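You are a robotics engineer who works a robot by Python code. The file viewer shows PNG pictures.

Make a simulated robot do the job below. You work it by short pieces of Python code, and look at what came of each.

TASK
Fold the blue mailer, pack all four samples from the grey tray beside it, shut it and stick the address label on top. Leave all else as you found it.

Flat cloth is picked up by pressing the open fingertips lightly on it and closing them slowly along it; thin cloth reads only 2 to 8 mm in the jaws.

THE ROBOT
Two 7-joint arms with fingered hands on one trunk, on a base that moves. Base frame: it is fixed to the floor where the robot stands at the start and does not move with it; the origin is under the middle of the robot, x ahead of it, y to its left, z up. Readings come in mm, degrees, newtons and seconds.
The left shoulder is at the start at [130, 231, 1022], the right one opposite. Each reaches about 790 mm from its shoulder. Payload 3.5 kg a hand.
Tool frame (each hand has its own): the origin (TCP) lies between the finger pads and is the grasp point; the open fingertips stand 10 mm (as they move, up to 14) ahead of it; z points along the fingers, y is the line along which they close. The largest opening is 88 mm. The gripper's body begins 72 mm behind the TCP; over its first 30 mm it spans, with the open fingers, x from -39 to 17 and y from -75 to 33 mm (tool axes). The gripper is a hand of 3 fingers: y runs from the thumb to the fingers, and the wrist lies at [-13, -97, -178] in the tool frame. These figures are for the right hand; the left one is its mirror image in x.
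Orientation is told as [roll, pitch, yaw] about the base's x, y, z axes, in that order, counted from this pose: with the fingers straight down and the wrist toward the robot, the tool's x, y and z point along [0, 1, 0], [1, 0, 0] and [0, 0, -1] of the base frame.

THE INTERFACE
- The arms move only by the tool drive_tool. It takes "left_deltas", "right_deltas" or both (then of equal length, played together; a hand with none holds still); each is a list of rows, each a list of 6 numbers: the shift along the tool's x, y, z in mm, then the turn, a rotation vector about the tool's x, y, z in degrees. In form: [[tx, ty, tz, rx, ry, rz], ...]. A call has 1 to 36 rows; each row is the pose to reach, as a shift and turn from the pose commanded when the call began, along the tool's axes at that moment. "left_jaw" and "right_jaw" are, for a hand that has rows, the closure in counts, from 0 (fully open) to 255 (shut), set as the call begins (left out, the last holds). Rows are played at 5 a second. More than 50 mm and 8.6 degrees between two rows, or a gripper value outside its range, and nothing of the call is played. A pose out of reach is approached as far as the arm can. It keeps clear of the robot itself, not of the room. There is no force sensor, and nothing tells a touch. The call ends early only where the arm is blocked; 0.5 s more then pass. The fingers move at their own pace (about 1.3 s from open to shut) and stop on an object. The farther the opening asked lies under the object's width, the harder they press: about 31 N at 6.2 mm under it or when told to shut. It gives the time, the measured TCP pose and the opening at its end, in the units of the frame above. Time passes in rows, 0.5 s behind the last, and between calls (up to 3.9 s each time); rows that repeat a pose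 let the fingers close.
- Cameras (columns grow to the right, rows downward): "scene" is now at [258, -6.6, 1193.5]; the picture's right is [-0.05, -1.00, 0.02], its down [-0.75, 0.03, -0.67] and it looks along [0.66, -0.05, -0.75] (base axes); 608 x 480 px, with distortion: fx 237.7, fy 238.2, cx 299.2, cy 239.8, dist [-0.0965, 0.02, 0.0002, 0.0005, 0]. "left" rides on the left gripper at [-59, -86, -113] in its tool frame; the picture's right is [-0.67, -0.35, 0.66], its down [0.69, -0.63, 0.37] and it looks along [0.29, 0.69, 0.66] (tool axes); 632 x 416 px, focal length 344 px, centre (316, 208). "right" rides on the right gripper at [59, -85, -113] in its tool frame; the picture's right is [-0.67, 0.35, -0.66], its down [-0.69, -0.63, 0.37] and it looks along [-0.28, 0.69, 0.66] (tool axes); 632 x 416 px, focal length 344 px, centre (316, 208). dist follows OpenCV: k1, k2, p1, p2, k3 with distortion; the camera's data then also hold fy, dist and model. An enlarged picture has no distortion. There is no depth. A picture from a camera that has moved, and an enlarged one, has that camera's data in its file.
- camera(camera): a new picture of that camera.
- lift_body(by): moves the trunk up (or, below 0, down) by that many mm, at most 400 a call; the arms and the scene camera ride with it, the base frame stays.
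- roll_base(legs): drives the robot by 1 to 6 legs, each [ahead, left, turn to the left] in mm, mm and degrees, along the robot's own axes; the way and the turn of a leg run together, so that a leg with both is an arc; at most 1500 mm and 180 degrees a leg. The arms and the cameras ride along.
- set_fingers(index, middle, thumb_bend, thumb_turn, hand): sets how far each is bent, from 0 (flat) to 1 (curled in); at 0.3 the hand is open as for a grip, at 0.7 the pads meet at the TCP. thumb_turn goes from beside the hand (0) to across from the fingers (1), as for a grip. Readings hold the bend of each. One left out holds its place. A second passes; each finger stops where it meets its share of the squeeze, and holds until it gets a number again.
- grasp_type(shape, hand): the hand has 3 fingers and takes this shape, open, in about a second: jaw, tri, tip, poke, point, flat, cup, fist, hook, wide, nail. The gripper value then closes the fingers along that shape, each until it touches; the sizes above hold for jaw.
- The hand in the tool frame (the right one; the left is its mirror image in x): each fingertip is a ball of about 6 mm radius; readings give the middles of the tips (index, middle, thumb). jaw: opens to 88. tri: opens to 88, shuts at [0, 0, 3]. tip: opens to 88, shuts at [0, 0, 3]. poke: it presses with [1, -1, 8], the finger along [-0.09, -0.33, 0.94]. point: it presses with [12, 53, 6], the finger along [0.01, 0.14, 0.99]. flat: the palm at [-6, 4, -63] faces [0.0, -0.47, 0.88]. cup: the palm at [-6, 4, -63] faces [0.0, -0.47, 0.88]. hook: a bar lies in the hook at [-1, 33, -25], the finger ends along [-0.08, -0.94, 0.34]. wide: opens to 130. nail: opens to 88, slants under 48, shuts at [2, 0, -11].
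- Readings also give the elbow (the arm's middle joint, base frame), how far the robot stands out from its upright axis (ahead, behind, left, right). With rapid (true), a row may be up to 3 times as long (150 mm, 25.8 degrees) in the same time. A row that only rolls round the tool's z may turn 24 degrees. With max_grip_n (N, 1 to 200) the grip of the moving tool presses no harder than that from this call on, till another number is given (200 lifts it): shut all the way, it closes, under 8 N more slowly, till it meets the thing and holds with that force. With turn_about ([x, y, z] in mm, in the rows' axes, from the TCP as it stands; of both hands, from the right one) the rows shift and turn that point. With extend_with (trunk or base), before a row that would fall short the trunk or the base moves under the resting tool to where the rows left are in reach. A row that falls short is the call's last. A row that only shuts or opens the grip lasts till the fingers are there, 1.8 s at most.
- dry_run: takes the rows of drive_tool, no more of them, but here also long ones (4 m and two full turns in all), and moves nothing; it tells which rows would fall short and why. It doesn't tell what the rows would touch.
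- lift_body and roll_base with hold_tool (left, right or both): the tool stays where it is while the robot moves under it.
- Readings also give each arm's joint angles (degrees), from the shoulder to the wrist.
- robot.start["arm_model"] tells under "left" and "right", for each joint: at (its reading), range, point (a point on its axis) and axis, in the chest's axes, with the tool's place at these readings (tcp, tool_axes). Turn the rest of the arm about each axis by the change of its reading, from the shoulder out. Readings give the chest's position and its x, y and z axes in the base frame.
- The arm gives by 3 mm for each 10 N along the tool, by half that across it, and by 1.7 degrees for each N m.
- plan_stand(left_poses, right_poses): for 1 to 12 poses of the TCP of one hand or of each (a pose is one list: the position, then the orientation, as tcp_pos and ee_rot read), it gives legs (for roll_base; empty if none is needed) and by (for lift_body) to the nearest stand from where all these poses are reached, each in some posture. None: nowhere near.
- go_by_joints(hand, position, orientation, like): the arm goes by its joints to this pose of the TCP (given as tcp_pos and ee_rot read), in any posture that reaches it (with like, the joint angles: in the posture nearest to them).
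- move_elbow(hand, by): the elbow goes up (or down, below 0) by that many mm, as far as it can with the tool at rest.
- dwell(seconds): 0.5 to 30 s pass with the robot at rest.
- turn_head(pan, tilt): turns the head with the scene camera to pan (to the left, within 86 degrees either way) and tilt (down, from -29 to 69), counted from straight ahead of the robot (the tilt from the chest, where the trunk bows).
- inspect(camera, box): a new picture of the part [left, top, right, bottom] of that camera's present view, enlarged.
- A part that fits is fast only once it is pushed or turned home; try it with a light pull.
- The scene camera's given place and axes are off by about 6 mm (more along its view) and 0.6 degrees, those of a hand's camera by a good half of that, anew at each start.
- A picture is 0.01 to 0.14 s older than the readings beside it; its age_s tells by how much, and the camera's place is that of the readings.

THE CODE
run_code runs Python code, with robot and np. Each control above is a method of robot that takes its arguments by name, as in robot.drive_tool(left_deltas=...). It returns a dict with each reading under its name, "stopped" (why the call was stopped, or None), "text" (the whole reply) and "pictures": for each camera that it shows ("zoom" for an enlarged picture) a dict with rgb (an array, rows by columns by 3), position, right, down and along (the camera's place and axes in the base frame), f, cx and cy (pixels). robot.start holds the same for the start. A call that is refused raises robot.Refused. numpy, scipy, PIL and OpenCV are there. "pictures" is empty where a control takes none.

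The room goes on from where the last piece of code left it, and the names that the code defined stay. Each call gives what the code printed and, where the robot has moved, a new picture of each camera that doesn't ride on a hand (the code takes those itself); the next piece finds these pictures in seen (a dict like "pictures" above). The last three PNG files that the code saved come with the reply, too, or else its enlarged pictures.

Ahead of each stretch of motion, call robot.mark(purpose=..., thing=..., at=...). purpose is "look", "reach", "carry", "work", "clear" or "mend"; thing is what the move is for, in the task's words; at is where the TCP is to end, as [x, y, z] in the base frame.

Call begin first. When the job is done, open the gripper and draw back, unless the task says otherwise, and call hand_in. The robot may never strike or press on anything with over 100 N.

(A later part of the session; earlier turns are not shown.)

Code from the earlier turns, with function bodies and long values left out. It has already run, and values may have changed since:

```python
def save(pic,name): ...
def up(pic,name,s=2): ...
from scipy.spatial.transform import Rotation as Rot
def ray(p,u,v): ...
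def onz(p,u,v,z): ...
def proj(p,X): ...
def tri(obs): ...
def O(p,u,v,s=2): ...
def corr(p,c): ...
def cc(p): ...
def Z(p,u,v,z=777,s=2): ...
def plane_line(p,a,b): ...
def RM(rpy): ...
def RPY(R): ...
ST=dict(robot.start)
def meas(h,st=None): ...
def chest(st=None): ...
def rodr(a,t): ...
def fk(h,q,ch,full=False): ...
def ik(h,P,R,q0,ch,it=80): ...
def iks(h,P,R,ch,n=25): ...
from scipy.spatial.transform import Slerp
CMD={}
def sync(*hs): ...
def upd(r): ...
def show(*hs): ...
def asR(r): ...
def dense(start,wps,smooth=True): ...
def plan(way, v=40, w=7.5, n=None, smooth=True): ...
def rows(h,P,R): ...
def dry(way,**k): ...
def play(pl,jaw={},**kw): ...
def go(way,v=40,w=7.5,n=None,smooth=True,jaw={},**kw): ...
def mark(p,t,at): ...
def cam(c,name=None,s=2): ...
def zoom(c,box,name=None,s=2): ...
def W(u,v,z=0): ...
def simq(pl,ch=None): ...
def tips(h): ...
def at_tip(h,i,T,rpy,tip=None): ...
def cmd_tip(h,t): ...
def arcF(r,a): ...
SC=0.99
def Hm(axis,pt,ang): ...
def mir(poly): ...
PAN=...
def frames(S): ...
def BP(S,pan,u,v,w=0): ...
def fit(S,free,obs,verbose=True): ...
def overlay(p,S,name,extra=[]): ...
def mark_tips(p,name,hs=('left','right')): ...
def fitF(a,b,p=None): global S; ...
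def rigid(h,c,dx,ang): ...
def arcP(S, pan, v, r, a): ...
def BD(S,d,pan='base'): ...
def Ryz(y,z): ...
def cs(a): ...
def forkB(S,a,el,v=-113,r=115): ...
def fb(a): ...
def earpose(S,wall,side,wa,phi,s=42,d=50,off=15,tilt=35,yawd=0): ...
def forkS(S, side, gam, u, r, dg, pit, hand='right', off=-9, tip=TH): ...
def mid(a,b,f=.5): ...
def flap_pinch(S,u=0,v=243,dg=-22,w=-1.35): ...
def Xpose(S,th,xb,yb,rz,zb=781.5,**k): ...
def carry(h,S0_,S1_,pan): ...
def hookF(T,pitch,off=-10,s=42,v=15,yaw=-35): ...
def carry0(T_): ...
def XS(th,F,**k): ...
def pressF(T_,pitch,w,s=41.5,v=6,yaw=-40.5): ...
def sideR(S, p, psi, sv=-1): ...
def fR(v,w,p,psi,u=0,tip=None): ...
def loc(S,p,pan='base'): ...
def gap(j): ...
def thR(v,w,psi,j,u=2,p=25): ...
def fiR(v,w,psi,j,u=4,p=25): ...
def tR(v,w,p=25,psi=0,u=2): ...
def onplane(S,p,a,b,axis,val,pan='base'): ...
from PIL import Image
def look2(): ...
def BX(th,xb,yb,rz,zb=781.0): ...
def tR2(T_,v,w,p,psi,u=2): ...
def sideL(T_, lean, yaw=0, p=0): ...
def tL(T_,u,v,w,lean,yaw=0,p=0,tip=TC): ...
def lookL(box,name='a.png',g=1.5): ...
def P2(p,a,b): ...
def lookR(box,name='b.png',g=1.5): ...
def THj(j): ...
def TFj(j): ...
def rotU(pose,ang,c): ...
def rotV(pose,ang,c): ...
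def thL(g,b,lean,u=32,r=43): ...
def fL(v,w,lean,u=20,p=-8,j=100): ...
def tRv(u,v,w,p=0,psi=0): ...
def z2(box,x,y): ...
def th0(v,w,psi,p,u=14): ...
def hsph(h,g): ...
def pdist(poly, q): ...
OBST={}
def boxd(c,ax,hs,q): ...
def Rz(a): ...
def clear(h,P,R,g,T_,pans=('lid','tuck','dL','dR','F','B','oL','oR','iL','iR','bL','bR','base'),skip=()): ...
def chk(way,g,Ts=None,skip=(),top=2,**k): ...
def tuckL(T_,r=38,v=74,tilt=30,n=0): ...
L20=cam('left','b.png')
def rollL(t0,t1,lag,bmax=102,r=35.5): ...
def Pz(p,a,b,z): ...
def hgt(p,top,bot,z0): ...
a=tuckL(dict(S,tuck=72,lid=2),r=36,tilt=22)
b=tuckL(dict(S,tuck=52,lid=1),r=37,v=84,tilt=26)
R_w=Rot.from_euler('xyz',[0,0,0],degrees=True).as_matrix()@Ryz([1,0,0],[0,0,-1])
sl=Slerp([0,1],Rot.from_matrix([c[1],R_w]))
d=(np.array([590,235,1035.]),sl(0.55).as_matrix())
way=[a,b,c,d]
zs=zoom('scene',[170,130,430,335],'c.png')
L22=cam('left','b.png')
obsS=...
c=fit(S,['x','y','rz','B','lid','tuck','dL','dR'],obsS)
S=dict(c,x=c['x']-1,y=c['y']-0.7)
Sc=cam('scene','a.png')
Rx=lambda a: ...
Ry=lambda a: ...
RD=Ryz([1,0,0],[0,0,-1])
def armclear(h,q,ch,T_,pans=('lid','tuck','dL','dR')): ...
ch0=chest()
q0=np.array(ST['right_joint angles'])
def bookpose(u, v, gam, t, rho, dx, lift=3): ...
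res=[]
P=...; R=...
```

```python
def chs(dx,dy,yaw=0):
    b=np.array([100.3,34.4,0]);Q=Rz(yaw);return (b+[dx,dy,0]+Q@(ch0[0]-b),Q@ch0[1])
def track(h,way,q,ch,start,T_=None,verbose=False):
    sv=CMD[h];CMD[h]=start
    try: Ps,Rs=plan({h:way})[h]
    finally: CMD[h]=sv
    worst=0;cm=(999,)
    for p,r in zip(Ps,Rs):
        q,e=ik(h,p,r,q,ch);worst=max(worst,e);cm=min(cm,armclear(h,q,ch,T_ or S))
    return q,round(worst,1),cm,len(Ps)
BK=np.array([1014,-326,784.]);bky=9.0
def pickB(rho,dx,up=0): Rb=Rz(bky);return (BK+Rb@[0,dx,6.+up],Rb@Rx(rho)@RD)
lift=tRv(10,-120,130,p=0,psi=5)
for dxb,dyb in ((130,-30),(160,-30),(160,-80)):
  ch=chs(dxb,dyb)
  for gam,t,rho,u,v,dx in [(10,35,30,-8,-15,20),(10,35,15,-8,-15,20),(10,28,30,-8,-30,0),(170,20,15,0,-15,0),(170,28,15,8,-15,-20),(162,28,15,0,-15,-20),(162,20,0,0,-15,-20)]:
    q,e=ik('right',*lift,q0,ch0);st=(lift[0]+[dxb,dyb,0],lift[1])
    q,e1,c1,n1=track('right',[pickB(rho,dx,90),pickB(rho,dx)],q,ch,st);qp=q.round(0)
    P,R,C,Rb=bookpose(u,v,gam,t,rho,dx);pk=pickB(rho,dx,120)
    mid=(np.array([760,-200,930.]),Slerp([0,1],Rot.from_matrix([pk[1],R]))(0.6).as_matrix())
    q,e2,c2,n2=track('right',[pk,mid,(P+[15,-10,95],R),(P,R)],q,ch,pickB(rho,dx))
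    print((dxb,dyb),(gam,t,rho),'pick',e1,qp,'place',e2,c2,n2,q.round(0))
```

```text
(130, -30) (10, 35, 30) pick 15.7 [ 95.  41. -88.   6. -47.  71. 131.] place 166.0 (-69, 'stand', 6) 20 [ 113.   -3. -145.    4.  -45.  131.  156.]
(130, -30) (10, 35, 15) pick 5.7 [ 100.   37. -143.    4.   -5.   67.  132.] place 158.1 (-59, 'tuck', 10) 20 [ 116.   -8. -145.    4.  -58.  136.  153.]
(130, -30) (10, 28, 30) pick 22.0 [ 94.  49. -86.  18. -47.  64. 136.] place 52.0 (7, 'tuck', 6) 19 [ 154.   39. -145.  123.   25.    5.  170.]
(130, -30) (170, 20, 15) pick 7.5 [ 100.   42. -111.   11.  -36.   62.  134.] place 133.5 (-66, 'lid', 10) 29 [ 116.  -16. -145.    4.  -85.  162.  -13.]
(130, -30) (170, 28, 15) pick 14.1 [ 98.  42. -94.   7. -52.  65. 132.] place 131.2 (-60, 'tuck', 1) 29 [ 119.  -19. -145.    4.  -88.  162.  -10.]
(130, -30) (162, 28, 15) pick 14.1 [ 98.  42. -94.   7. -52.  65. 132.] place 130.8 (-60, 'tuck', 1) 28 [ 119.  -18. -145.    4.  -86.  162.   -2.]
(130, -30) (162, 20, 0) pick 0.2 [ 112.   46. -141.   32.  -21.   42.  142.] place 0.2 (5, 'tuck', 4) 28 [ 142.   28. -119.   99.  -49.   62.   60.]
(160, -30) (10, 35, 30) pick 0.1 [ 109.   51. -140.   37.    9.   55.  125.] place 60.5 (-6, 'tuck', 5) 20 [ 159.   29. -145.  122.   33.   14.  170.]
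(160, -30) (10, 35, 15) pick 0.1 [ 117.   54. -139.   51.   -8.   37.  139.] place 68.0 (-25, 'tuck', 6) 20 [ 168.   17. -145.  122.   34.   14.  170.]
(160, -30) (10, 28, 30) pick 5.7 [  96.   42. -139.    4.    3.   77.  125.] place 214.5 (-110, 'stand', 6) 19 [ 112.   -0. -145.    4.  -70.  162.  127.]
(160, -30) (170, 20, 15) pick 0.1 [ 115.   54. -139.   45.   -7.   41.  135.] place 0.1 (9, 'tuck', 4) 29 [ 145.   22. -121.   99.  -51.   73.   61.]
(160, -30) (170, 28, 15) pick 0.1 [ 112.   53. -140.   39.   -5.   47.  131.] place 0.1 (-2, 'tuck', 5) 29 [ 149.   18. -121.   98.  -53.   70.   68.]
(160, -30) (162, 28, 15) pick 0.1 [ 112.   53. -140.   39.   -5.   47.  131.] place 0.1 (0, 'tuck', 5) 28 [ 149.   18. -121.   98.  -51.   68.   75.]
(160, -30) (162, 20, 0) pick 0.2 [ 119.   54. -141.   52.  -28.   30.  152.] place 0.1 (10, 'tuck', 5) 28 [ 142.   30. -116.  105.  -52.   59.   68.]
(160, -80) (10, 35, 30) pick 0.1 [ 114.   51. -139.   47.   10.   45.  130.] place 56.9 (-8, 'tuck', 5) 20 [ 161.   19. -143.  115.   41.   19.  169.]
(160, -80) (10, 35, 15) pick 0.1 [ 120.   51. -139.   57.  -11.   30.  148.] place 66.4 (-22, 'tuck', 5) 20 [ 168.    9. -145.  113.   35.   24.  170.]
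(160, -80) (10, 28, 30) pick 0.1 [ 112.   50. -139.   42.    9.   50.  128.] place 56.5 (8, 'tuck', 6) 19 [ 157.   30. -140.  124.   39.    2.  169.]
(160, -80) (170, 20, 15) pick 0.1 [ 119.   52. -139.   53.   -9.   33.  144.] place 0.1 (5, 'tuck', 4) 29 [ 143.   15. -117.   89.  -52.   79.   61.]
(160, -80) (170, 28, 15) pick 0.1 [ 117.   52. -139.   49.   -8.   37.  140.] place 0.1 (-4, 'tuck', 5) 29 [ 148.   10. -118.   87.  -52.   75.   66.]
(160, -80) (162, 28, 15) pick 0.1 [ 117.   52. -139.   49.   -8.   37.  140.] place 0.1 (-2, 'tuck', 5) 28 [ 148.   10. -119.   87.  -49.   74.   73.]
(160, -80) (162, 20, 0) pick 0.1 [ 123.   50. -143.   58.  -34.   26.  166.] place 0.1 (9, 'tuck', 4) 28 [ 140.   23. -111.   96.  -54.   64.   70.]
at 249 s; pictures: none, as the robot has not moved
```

```python
def Pz1(p,a,b,z): return Pz(p,a,b,z).round(0)
print('left leg foot',Pz1(Sc,415,782,0),'right leg foot',Pz1(Sc,1003,657,0),'base front',Pz1(Sc,590,895,200))
for dxb,dyb in ((160,-50),(170,-80)):
  ch=chs(dxb,dyb)
  for gam,t,rho,u,v,dx in [(170,20,-15,4,-20,0),(170,20,-8,4,-20,0),(170,15,-15,0,-15,0),(170,20,0,4,-20,-10),(165,20,-10,0,-20,0)]:
    q,e=ik('right',*lift,q0,ch0);st=(lift[0]+[dxb,dyb,0],lift[1])
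    q,e1,c1,n1=track('right',[pickB(rho,dx,90),pickB(rho,dx)],q,ch,st);qp=q.round(0)
    P,R,C,Rb=bookpose(u,v,gam,t,rho,dx);pk=pickB(rho,dx,120)
    mid=(np.array([760,-200,930.]),Slerp([0,1],Rot.from_matrix([pk[1],R]))(0.6).as_matrix())
    q,e2,c2,n2=track('right',[pk,mid,(P+[5,-10,95],R),(P,R)],q,ch,pickB(rho,dx))
    print((dxb,dyb),(gam,t,rho),'pick',e1,qp,'place',e2,c2,n2,q.round(0),clear('right',P,R,104,S)[:3])
pp=pickB(-10,0,105);pp0=(pp[0]-[165,-60,0],pp[1])
a=tRv(16,-112,22,p=-30,psi=2);b=tRv(14,-112,62,p=-20,psi=4);c=tRv(25,-125,120,p=-8,psi=5)
way=[a,b,c,pp0]
chk({'right':way},55,v=[6,22,30,40],w=8)
dry({'right':way},v=[6,22,30,40],w=8)
```

```text
left leg foot [545. 409.   0.] right leg foot [  743. -1111.     0.] base front [336.  31. 200.]
(160, -50) (170, 20, -15) pick 22.0 [ 123.   46. -145.   55.  -49.   29.  170.] place 19.5 (6, 'tuck', 5) 29 [ 136.   40. -112.  114.  -57.   51.   57.] [(-1, 'base', 'tipI'), (2, 'table', 'tipI'), (3, 'B', 'pipI')]
(160, -50) (170, 20, -8) pick 9.1 [ 124.   49. -145.   58.  -43.   26.  170.] place 7.7 (5, 'tuck', 5) 29 [ 138.   36. -112.  110.  -59.   57.   61.] [(0, 'base', 'tipI'), (2, 'table', 'tipI'), (3, 'B', 'pipI')]
(160, -50) (170, 15, -15) pick 22.0 [ 123.   46. -145.   55.  -49.   29.  170.] place 19.5 (16, 'tuck', 5) 29 [ 133.   40. -110.  111.  -55.   55.   53.] [(0, 'B', 'pipI'), (0, 'base', 'tipI'), (3, 'table', 'tipI')]
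(160, -50) (170, 20, 0) pick 0.1 [ 122.   52. -142.   57.  -32.   27.  161.] place 0.1 (10, 'tuck', 5) 29 [ 140.   29. -114.  104.  -56.   64.   61.] [(0, 'base', 'tipI'), (3, 'table', 'tipI'), (5, 'B', 'pipI')]
(160, -50) (165, 20, -10) pick 12.9 [ 124.   48. -145.   57.  -44.   27.  170.] place 11.1 (0, 'tuck', 5) 28 [ 138.   38. -113.  113.  -58.   52.   66.] [(-1, 'B', 'pipI'), (0, 'base', 'tipI'), (2, 'table', 'tipI')]
(170, -80) (170, 20, -15) pick 32.0 [ 125.   45. -145.   57.  -47.   31.  170.] place 29.3 (8, 'tuck', 5) 29 [ 136.   35. -110.  111.  -57.   50.   61.] [(-1, 'base', 'tipI'), (2, 'table', 'tipI'), (3, 'B', 'pipI')]
(170, -80) (170, 20, -8) pick 19.3 [ 125.   48. -145.   60.  -41.   26.  170.] place 17.8 (7, 'tuck', 5) 29 [ 138.   31. -110.  107.  -58.   57.   64.] [(0, 'base', 'tipI'), (2, 'table', 'tipI'), (3, 'B', 'pipI')]
(170, -80) (170, 15, -15) pick 32.0 [ 125.   45. -145.   57.  -47.   31.  170.] place 29.3 (19, 'tuck', 5) 29 [ 133.   35. -108.  108.  -54.   54.   57.] [(0, 'B', 'pipI'), (0, 'base', 'tipI'), (3, 'table', 'tipI')]
(170, -80) (170, 20, 0) pick 1.0 [ 126.   51. -145.   63.  -36.   22.  170.] place 1.0 (11, 'tuck', 5) 29 [ 139.   25. -110.  100.  -57.   65.   65.] [(0, 'base', 'tipI'), (3, 'table', 'tipI'), (5, 'B', 'pipI')]
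(170, -80) (165, 20, -10) pick 23.0 [ 125.   47. -145.   59.  -43.   27.  170.] place 21.2 (2, 'tuck', 5) 28 [ 138.   33. -111.  110.  -57.   52.   70.] [(-1, 'B', 'pipI'), (0, 'base', 'tipI'), (2, 'table', 'tipI')]
right 0 [688. -90. 791.] wr [ 611. -193.  948.] [(-6, 'bR', 'b1'), (-5, 'iR', 'b1')]
right 1 [687. -90. 797.] wr [ 612. -195.  954.] [(0, 'bR', 'b1'), (0, 'dR', 'fl')]
right 2 [687. -89. 806.] wr [ 616. -196.  964.] [(3, 'dR', 'fl'), (10, 'bR', 'b1')]
right 3 [686. -90. 825.] wr [ 630. -199.  987.] [(15, 'dR', 'fl'), (16, 'iR', 'tipM')]
right 4 [685. -90. 850.] wr [ 646. -201. 1015.] [(16, 'iR', 'tipI'), (16, 'oR', 'th')]
right 5 [690. -95. 884.] wr [ 668. -207. 1052.] [(31, 'bR', 'tipI'), (32, 'iR', 'tipI')]
right 6 [ 698. -103.  902.] wr [ 691. -215. 1071.] [(46, 'bR', 'tipI'), (47, 'iR', 'tipI')]
right 7 [ 706. -111.  902.] wr [ 685. -220. 1072.] [(45, 'bR', 'tipI'), (46, 'iR', 'tipI')]
right 8 [ 715. -121.  902.] wr [ 680. -224. 1073.] [(44, 'bR', 'tipI'), (45, 'oR', 'tipI')]
right 9 [ 725. -131.  902.] wr [ 677. -228. 1074.] [(46, 'bR', 'tipI'), (47, 'oR', 'tipI')]
right 10 [ 737. -144.  902.] wr [ 677. -232. 1075.] [(51, 'bR', 'tipI'), (51, 'oR', 'tipI')]
right 11 [ 749. -157.  902.] wr [ 679. -235. 1076.] [(58, 'dR', 'cam'), (62, 'oR', 'tipI')]
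right 12 [ 763. -172.  901.] wr [ 684. -238. 1076.] [(64, 'dR', 'cam'), (77, 'stand', 'pipM')]
right 13 [ 778. -188.  900.] wr [ 691. -242. 1076.] [(63, 'stand', 'pipM'), (72, 'dR', 'cam2')]
right 14 [ 794. -205.  900.] wr [ 701. -246. 1076.] [(57, 'stand', 'pipI'), (81, 'dR', 'cam2')]
right 15 [ 811. -224.  898.] wr [ 714. -251. 1075.] [(54, 'stand', 'pipI'), (89, 'disp', 'th')]
right 16 [ 829. -244.  897.] wr [ 731. -256. 1074.] [(67, 'stand', 'pipI'), (82, 'disp', 'th')]
right 17 [ 849. -266.  895.] wr [ 750. -263. 1073.] [(83, 'disp', 'th'), (89, 'stand', 'rootI')]
18 rows: every row is in reach
right fingertips at the last pose, as now bent (base frame): [[858.0, -259.0, 894.0], [861.0, -274.0, 895.0], [844.0, -270.0, 896.0]]
at 249 s; pictures: scene
```

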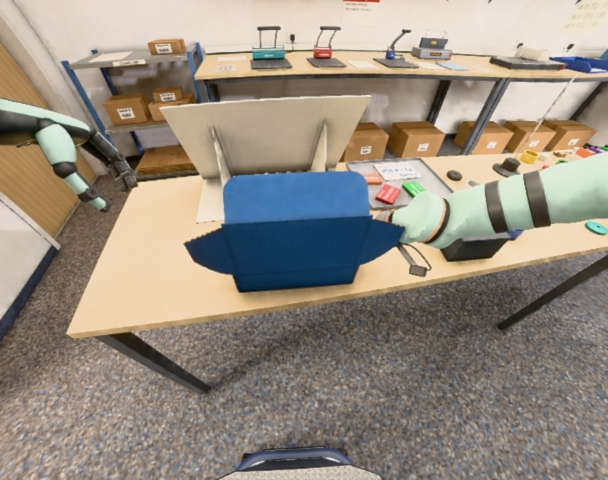

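```python
pp=pickB(8,0,105);pp0=(pp[0]-[160,-40,0],pp[1])
a=tRv(18,-112,22,p=-30,psi=2);b=tRv(15,-112,62,p=-20,psi=4);c=tRv(25,-125,120,p=-8,psi=5)
way=[a,b,c,pp0]
dry({'right':way},v=[6,22,30,40],w=8)
mark('reach','price list',pp[0])
go({'right':way},v=[6,22,30,40],w=8,jaw={'right':120},max_grip_n=200)
show()
R23=cam('right','b.png');L23=cam('left','a.png');zt=zoom('scene',[335,140,465,243],'c.png')
```

```text
18 rows: every row is in reach
right fingertips at the last pose, as now bent (base frame): [[863.0, -279.0, 896.0], [865.0, -294.0, 892.0], [849.0, -289.0, 895.0]]
left [ 589.6  234.3 1032. ] [-21.9  13.4   4.8] err [-0.4 -0.7 -3. ] [-0.1  0.   0.3] w 46.1 tips [[-5.2, 28.7, 4.3], [10.1, 28.7, 3.1], [0.3, -29.9, 2.4]] q [92.2, 84.7, -31.2, 117.8, 136.0, -110.1, 110.4]
right [ 855.5 -285.4  897.7] [7.9 0.  9. ] err [1.5 0.6 2.7] [-0.1 -0.  -0. ] w 44.9 tips [[5.0, 29.9, 3.3], [-9.0, 29.0, 2.6], [-0.1, -28.5, 1.6]] q [129.0, 59.0, -135.2, 53.8, -37.5, 45.3, 155.5]
at 254 s; pictures: scene, b.png, a.png, c.png
```

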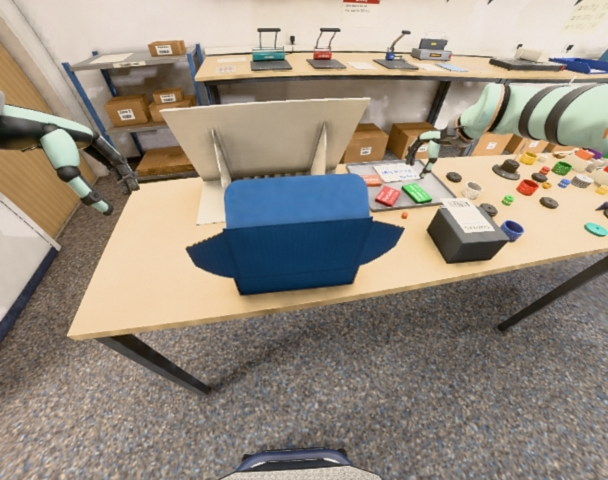

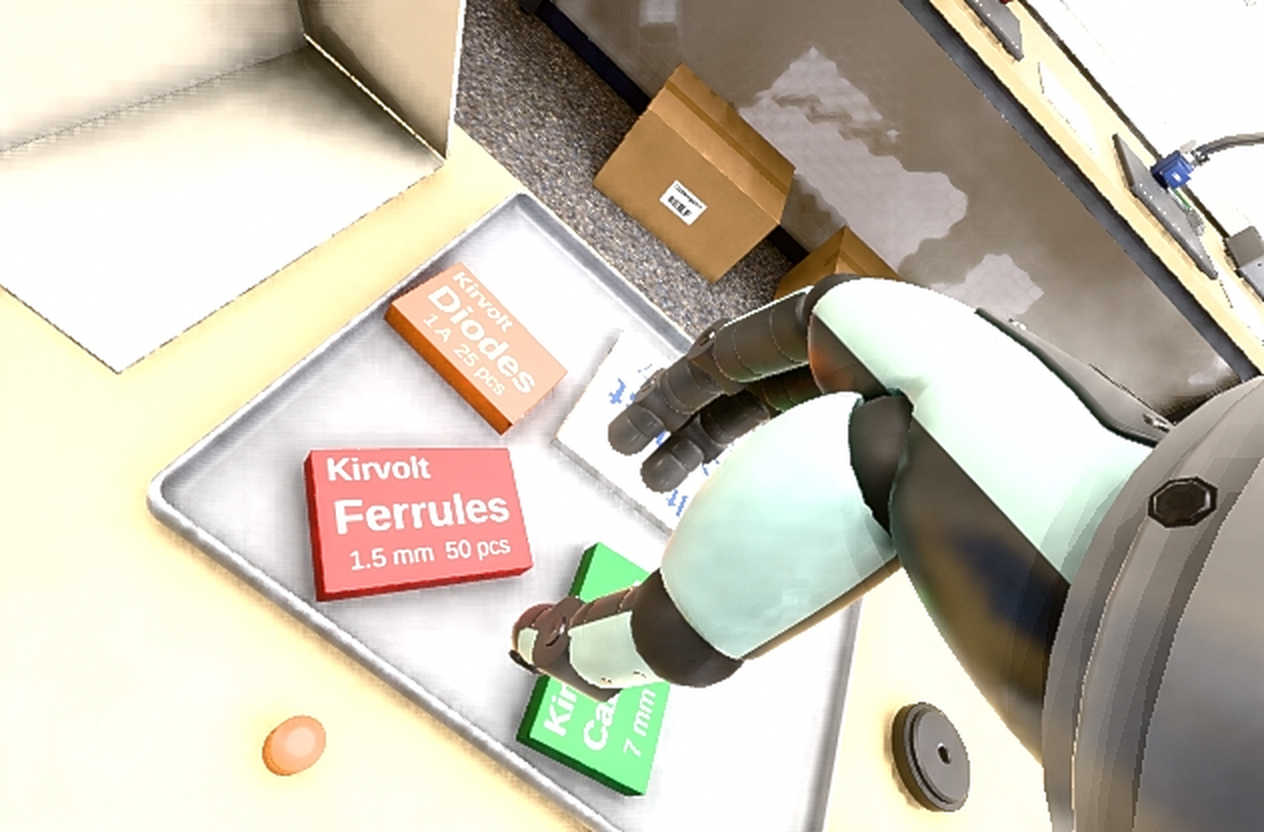

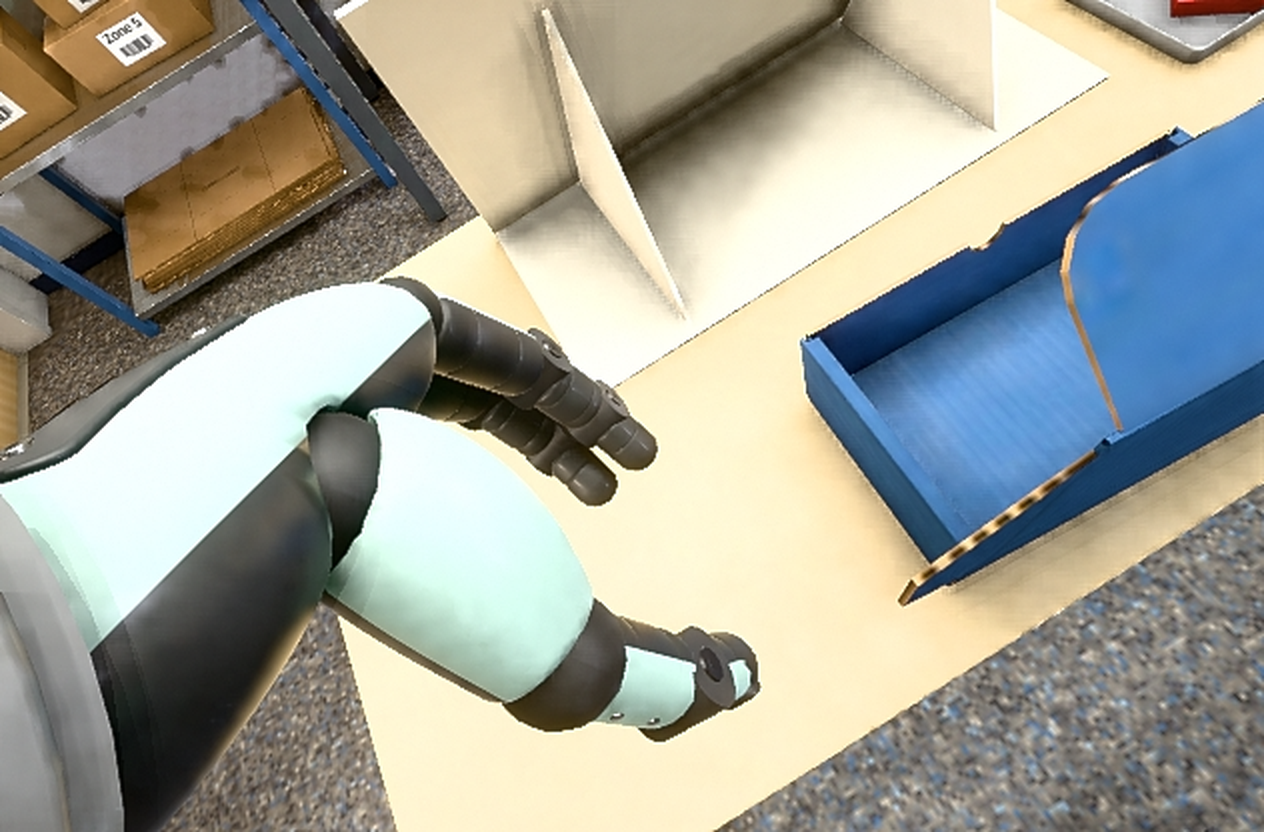

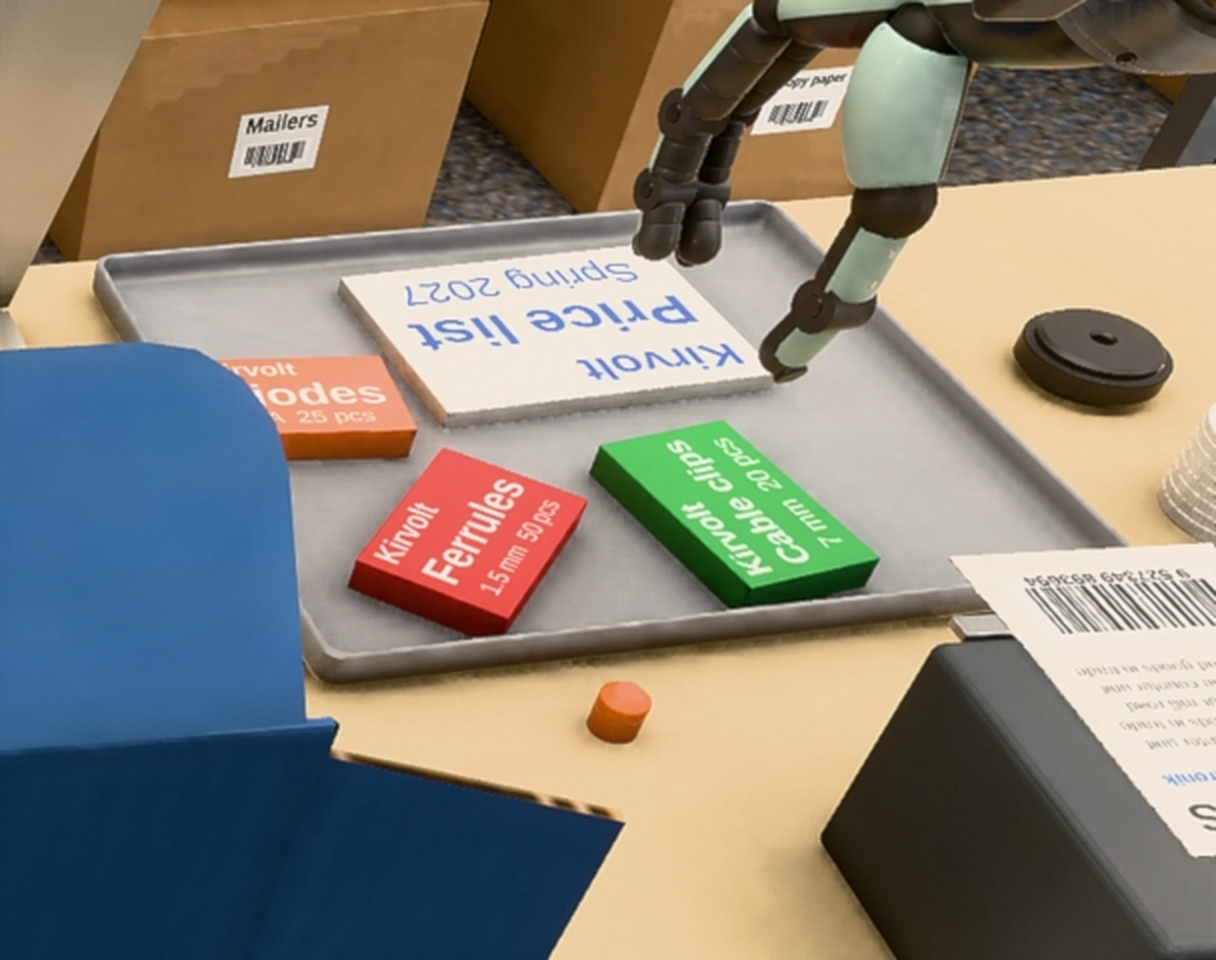

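```python
prs={'dio FR':((380,355),(567,371)),'dio NR':((417,429),(511,424)),'dio NR bot':((409,457),(502,435)),
'fer a':((444,448),(508,448)),'fer b':((587,499),(532,566)),'fer c':((505,612),(319,598)),'fer d':((357,562),(311,450)),
'clip a':((600,445),(598,544)),'clip b':((749,589),(530,738)),'clip c':((880,560),(646,795)),
'book FL':((342,278),(619,330)),'book NL':((449,414),(557,440)),'rim FL':((102,258),(520,195)),'rim NL':((322,660),(153,495))}
TP={}
for k,(a,b) in prs.items():
    X,e=tri([P2(zt,*a),P2(R23,*b)]);TP[k]=X;print(k,X.round(1),e)
ztA,R23A=zt,R23
mark('reach','price list',pp[0])
r=upd(robot.roll_base(legs=[[160,-40,0]]));print(r['text'][:300]);sync()
show()
R24=cam('right','b.png');Sc=cam('scene')
```

```text
dio FR [ 978.5 -249.1  797.2] [0.6, 0.6]
dio NR [ 934.4 -249.8  796.9] [0.6, 0.6]
dio NR bot [ 935.6 -250.4  785.1] [0.2, 0.2]
fer a [ 925.  -256.3  796. ] [0.3, 0.3]
fer b [ 894.  -294.4  797.2] [0.5, 0.5]
fer c [ 833.9 -248.6  799.3] [2.1, 2.1]
fer d [ 866.4 -211.   795.1] [0.2, 0.2]
clip a [ 923.1 -309.3  797.2] [1.0, 1.0]
clip b [ 848.1 -330.9  796.1] [0.9, 0.9]
clip c [ 861.7 -378.5  796.1] [0.4, 0.4]
book FL [1030.9 -250.6  794.6] [2.3, 2.3]
book NL [ 951.6 -268.   790.6] [0.9, 0.9]
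rim FL [1048.7 -164.   793.5] [2.0, 2.0]
rim NL [ 825.9 -192.2  788.5] [1.8, 1.8]
clock: 255.7
left_tcp_pos: [751.1, 198.9, 1032.9]
left_ee_rot: [-22.0, 13.2, 5.1]
left_grip_width: 46.1
left_shape: jaw
left_bend: [0.49, 0.49, 0.5, 1.0]
left_fingertips: [[-5.2, 28.7, 4.3], [10.1, 28.7, 3.1], [0.3, -29.9, 2.4]]
left_joint angles: [92.2, 84.7, -31.2, 117.8, 136.0, -110.1, 110.5]
lef
left [ 751.1  198.9 1032.9] [-22.   13.2   5.1] err [0. 0. 0.] [0. 0. 0.] w 46.1 tips [[-5.2, 28.7, 4.3], [10.1, 28.7, 3.1], [0.3, -29.9, 2.4]] q [92.2, 84.7, -31.2, 117.8, 136.0, -110.1, 110.5]
right [1019.5 -320.6  898.8] [7.9 0.  9.3] err [0. 0. 0.] [0. 0. 0.] w 44.9 tips [[5.0, 29.9, 3.3], [-9.0, 29.0, 2.6], [-0.1, -28.5, 1.6]] q [129.2, 59.2, -135.3, 54.2, -37.5, 45.0, 155.8]
at 256 s; pictures: scene, b.png
```

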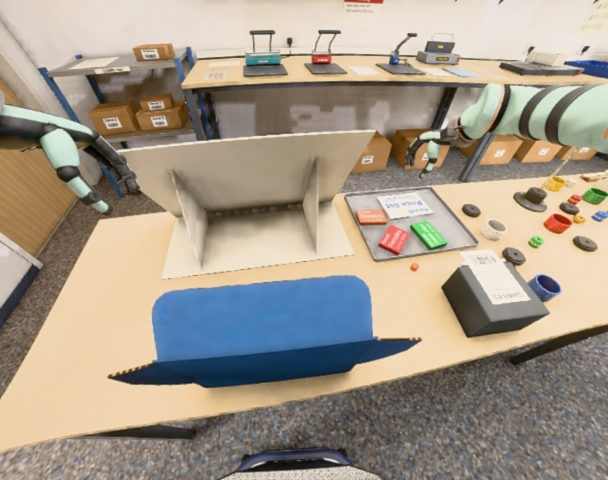

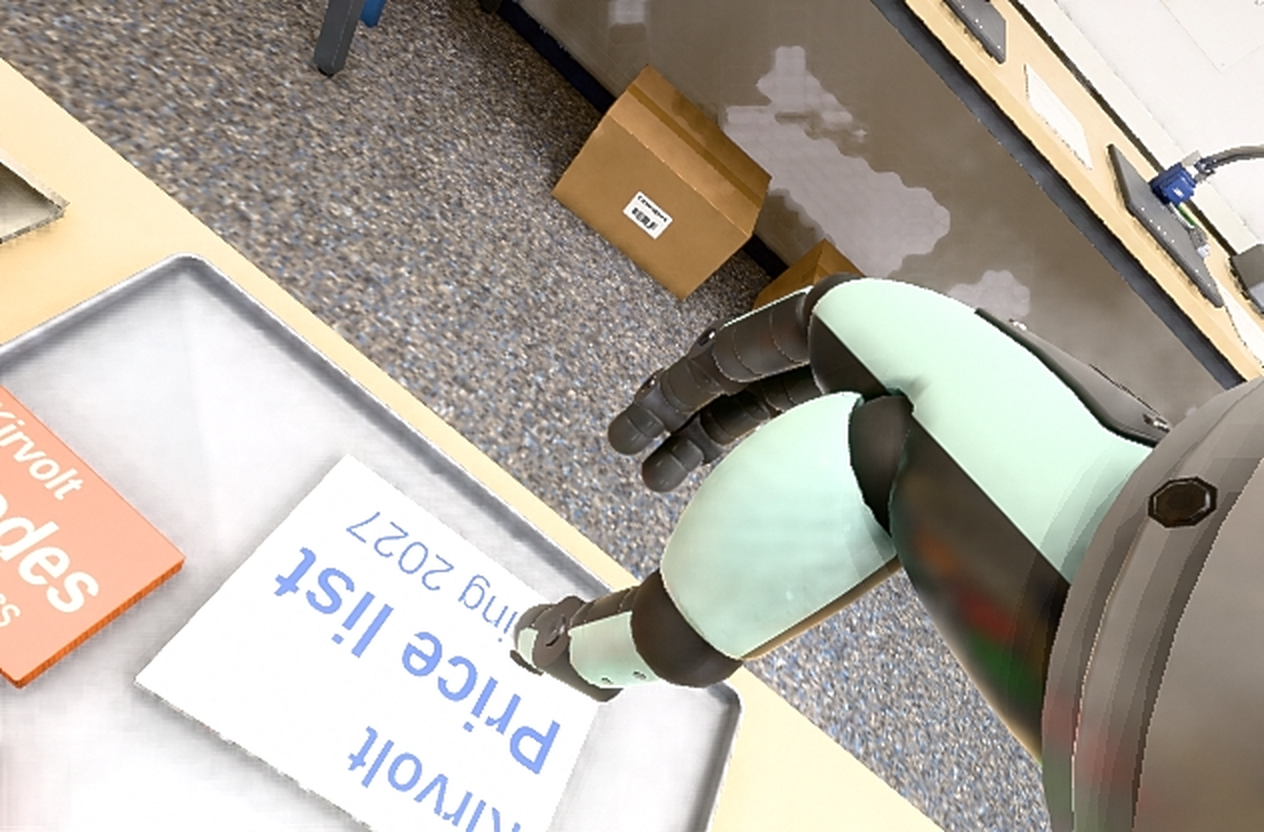

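```python
print(ST['robot x, y, heading'])
zt=zoom('scene',[340,175,470,278],'c.png')
def lookN(c,box,name,g=1.0,gm=1.6):
    z=zoom(c,box);a=z['rgb'].astype(float);Image.fromarray((np.clip(a/255*g,0,1)**gm*255).astype('uint8')).resize((a.shape[1]*2,a.shape[0]*2),Image.BICUBIC).save(name);return z
zr=lookN('right',[50,200,380,416],'b.png',gm=3)
```

```text
[272.9, -3.9, 0.5]
at 256 s; pictures: c.png, b.png
```

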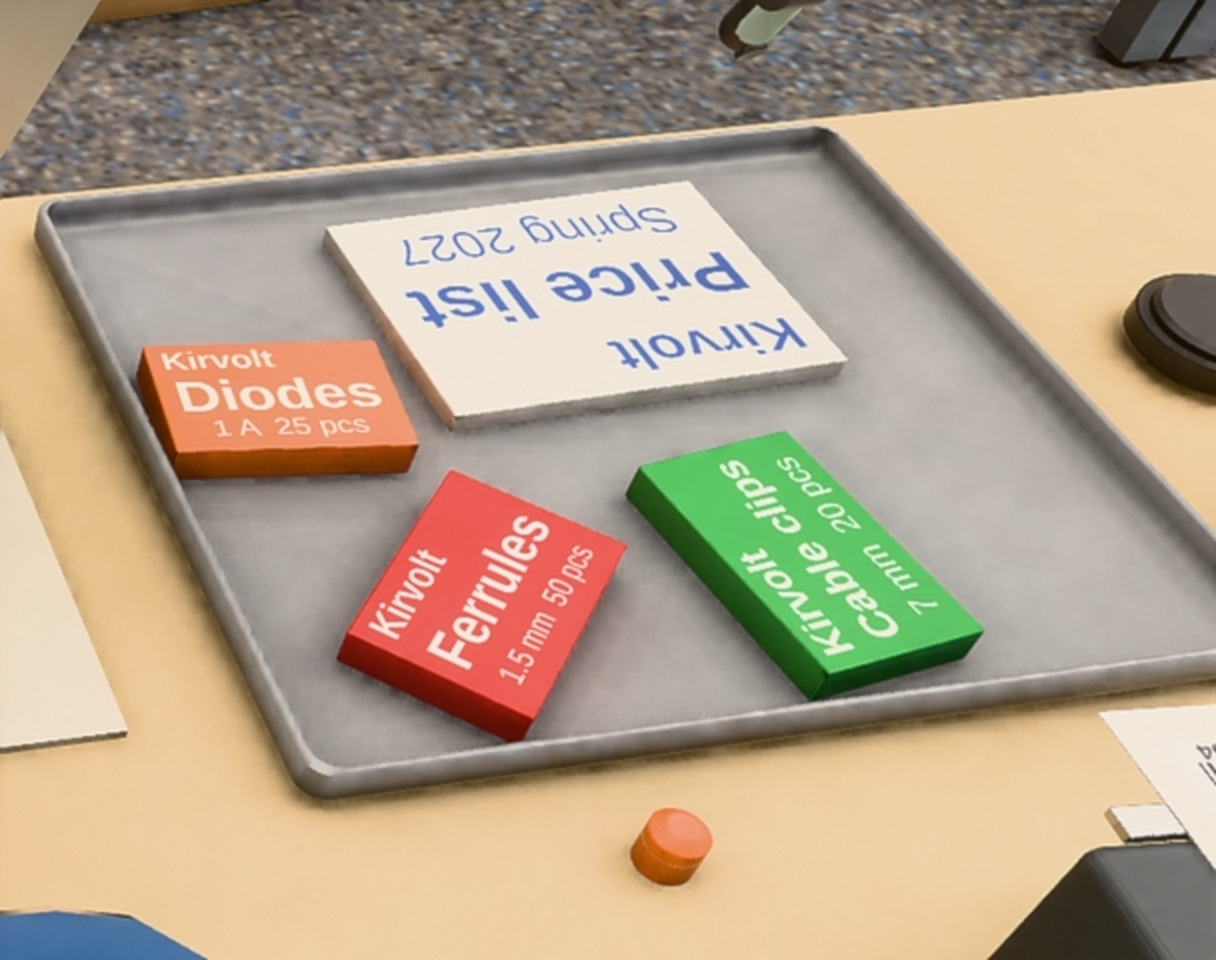

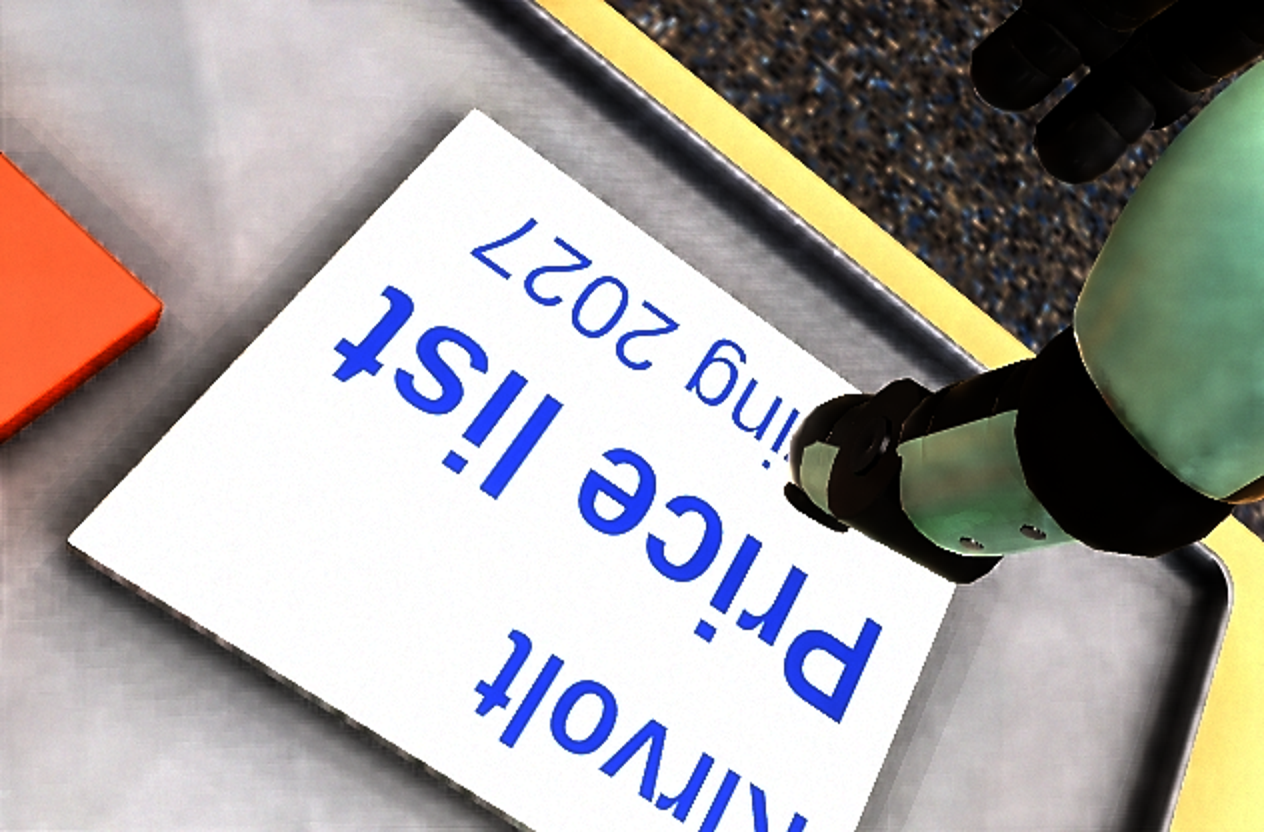

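```python
for k,obs in {'FL':[(zt,328,228),(zr,475,109),(R23A,619,330),(ztA,342,278)],'NL':[(zt,454,416),(zr,68,543),(R23A,557,440),(ztA,449,414)],'FR':[(zt,690,182),(zr,958,582)],'dioFR':[(zt,374,341),(zr,162,305),(R23A,567,371)],'dioNR':[(zt,418,445),(R24,18,681),(R23A,511,424)],'rimFL':[(zt,47,207),(R24,187,257),(R23A,520,195)],'rimFR':[(zt,822,127),(zr,1222,572)]}.items():
    X,e=tri([P2(*o) for o in obs]);X2,e2=tri([P2(*o) for o in obs if o[0] is not zt and o[0] is not ztA]) if len(obs)>2 else (X,e);print(k,X.round(1),e,'| hand only',X2.round(1),e2)
for z in (788,790):
    print(z,[Pz(zt,*c_,z).round(1) for c_ in [(328,228),(690,182),(847,360),(454,416)]],[Pz(zr,*c_,z).round(1) for c_ in [(475,109),(958,582),(68,543)]])
print('thick',hgt(zt,(454,416),(452,431),783),hgt(zt,(847,360),(840,375),783),'dio',hgt(zt,(418,445),(409,471),783),'fer',hgt(zt,(531,717),(523,741),783),'clip',hgt(zt,(639,466),(626,496),783))
print('rim foot',Pz(zr,690,195,782).round(1),'rim top',Pz(zr,722,182,792).round(1),'book edge',Pz(zr,650,237,789).round(1))
```

```text
FL [1041.1 -253.3  789.1] [1.8, 1.9, 5.0, 1.5] | hand only [1050.5 -251.3  775.1] [0.4, 0.4]
NL [ 953.7 -268.6  789.3] [1.0, 0.4, 1.6, 0.6] | hand only [ 954.2 -268.7  786.3] [0.0, 0.0]
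FR [1039.1 -372.2  806.3] [6.9, 6.9] | hand only [1039.1 -372.2  806.3] [6.9, 6.9]
dioFR [ 981.5 -250.2  794.7] [0.8, 0.6, 1.3] | hand only [ 982.7 -249.7  792. ] [0.5, 0.5]
dioNR [ 937.2 -250.8  794. ] [0.8, 0.6, 1.2] | hand only [ 937.8 -250.4  791.5] [0.5, 0.5]
rimFL [1050.9 -164.5  791.8] [1.4, 0.7, 2.0] | hand only [1054.1 -162.2  787.1] [0.4, 0.4]
rimFR [1087.  -433.5  794.9] [0.0, 0.0] | hand only [1087.  -433.5  794.9] [0.0, 0.0]
788 [array([1045.2, -255.7,  788. ]), array([1066.9, -383.1,  788. ]), array([ 978., -397.,  788.]), array([ 956.4, -269.4,  788. ])] [array([1043.7, -253.9,  788. ]), array([1045. , -385.1,  788. ]), array([ 954. , -268.9,  788. ])]
790 [array([1042.6, -254.5,  790. ]), array([1064.3, -381.3,  790. ]), array([ 975.8, -395.1,  790. ]), array([ 954.3, -268.1,  790. ])] [array([1042.7, -254.2,  790. ]), array([1043.9, -384.3,  790. ]), array([ 953.7, -269.1,  790. ])]
thick 5.5 5.75 dio 10.25 fer 9.0 clip 11.5
rim foot [1066.9 -293.4  782. ] rim top [1068.2 -296.   792. ] book edge [1050. -294.  789.]
at 256 s; pictures: none, as the robot has not moved
```

```python
BK=np.array([1010,-325.3,784.5]);bky=9.5;ZT=781.5
r=upd(robot.grasp_type(shape='wide',hand='right'));print(ST['right_fingertips'],ST['right_grip_width'])
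Rb=Rz(bky);Gp=BK+Rb@[-1.5,6,0];Rg=Rb@RD
a=(np.r_[Gp[:2],ZT+24],Rg)
mark('reach','price list',np.r_[Gp[:2],ZT+5])
go({'right':[a]},v=25,jaw={'right':56})
show('right');print([t.round(1) for t in tips('right')])
R25=cam('right','b.png');zt2=zoom('scene',[365,175,450,242],'c.png')
```

```text
[[4.7, 69.7, -12.2], [-10.5, 68.8, -8.9], [0.6, -69.7, -12.7]] 128.4
right [1009.3 -320.9  803.7] [0.2 0.  9.4] err [ 1.8 -1.3 -1.8] [ 0.2  0.  -0.1] w 100.9 tips [[5.5, 52.7, 0.1], [-10.0, 55.1, 0.8], [0.3, -52.1, -0.1]] q [125.6, 55.7, -142.3, 63.9, -39.4, 25.1, 167.5]
[array([1060.4, -306.9,  803.6]), array([1065.3, -321.8,  802.9]), array([ 957.9, -329.1,  803.8])]
at 258 s; pictures: scene, b.png, c.png
```

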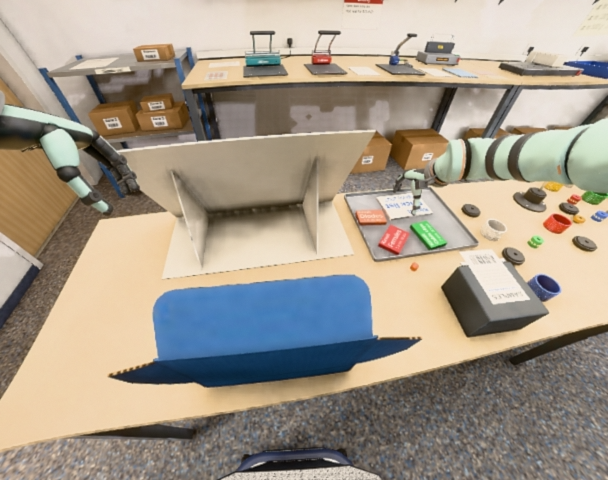

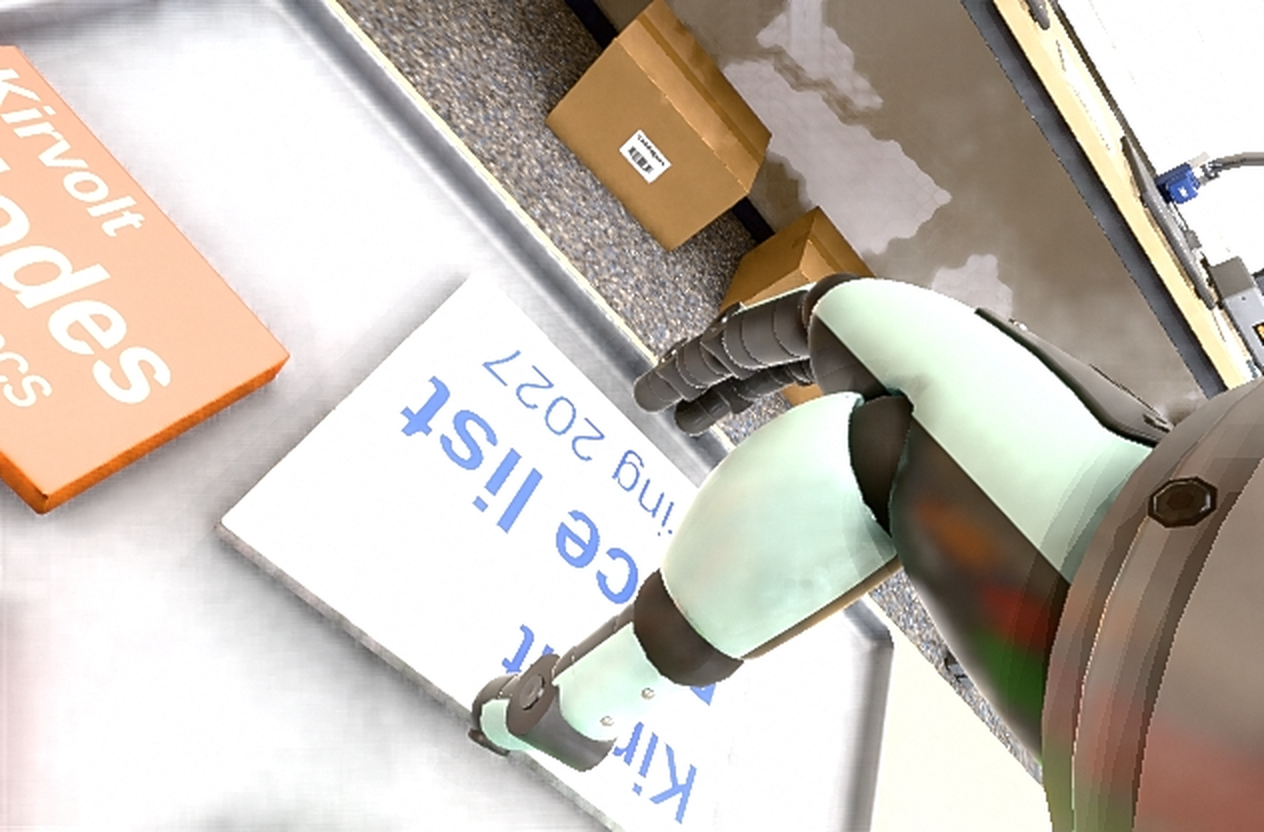

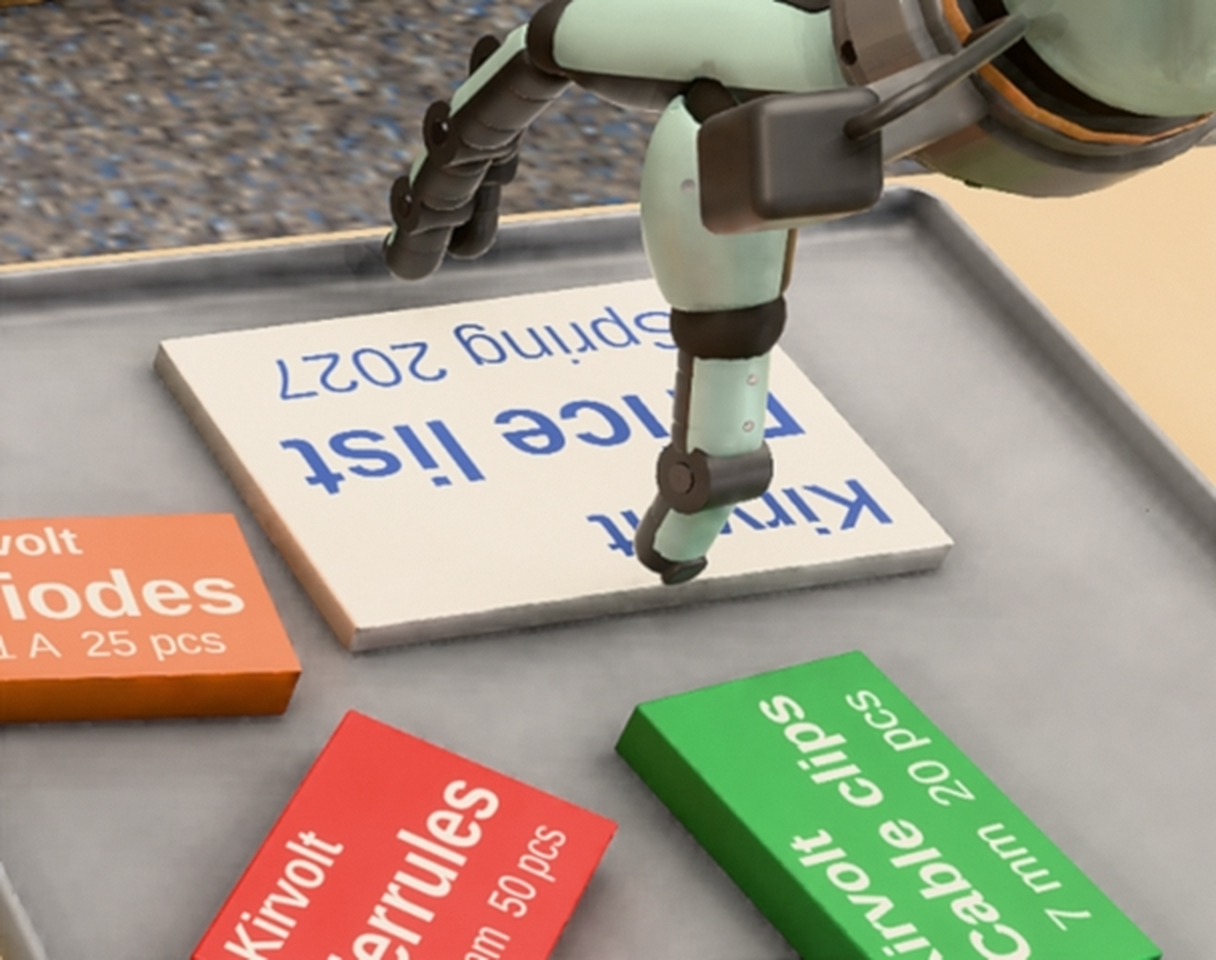

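```python
P,R=meas('right')
for k,px in {'FL':(470,277),'far':(700,485),'NL':(222,523),'near':(560,780)}.items(): print(k,((Pz(R25,*px,787.3)-P)@R).round(1))
print('rim foot',((Pz(R25,590,360,782)-P)@R).round(1),'rim top',((Pz(R25,590,322,791)-P)@R).round(1))
print('NL',tri([P2(R25,222,523),P2(zr,68,543),P2(R23A,557,440)]),'dio',tri([P2(R25,289,354),P2(zr,162,305),P2(R23A,567,371)]))
for t in tips('right'): print((proj(cc(R25),t)[0]*2+.5).round(0),(proj(cc(zt2),t)[0]*2+.5).round(0))
zr2=lookN('right',[220,150,400,400],'b.png',gm=1.3)
```

```text
FL [61.8 40.8 16.6]
far [-29.2  47.5  16.3]
NL [ 61.1 -45.8  16.6]
near [-24.  -46.1  16.3]
rim foot [20.6 57.1 21.8] rim top [29.6 58.8 12.8]
NL (array([ 954.3, -268.5,  786.3]), [0.5, 0.2, 0.3]) dio (array([ 982.7, -249.5,  792.2]), [0.4, 0.7, 0.3])
[668. 375.] [404. 233.]
[703. 408.] [464. 221.]
[504. 741.] [690. 555.]
at 258 s; pictures: b.png
```

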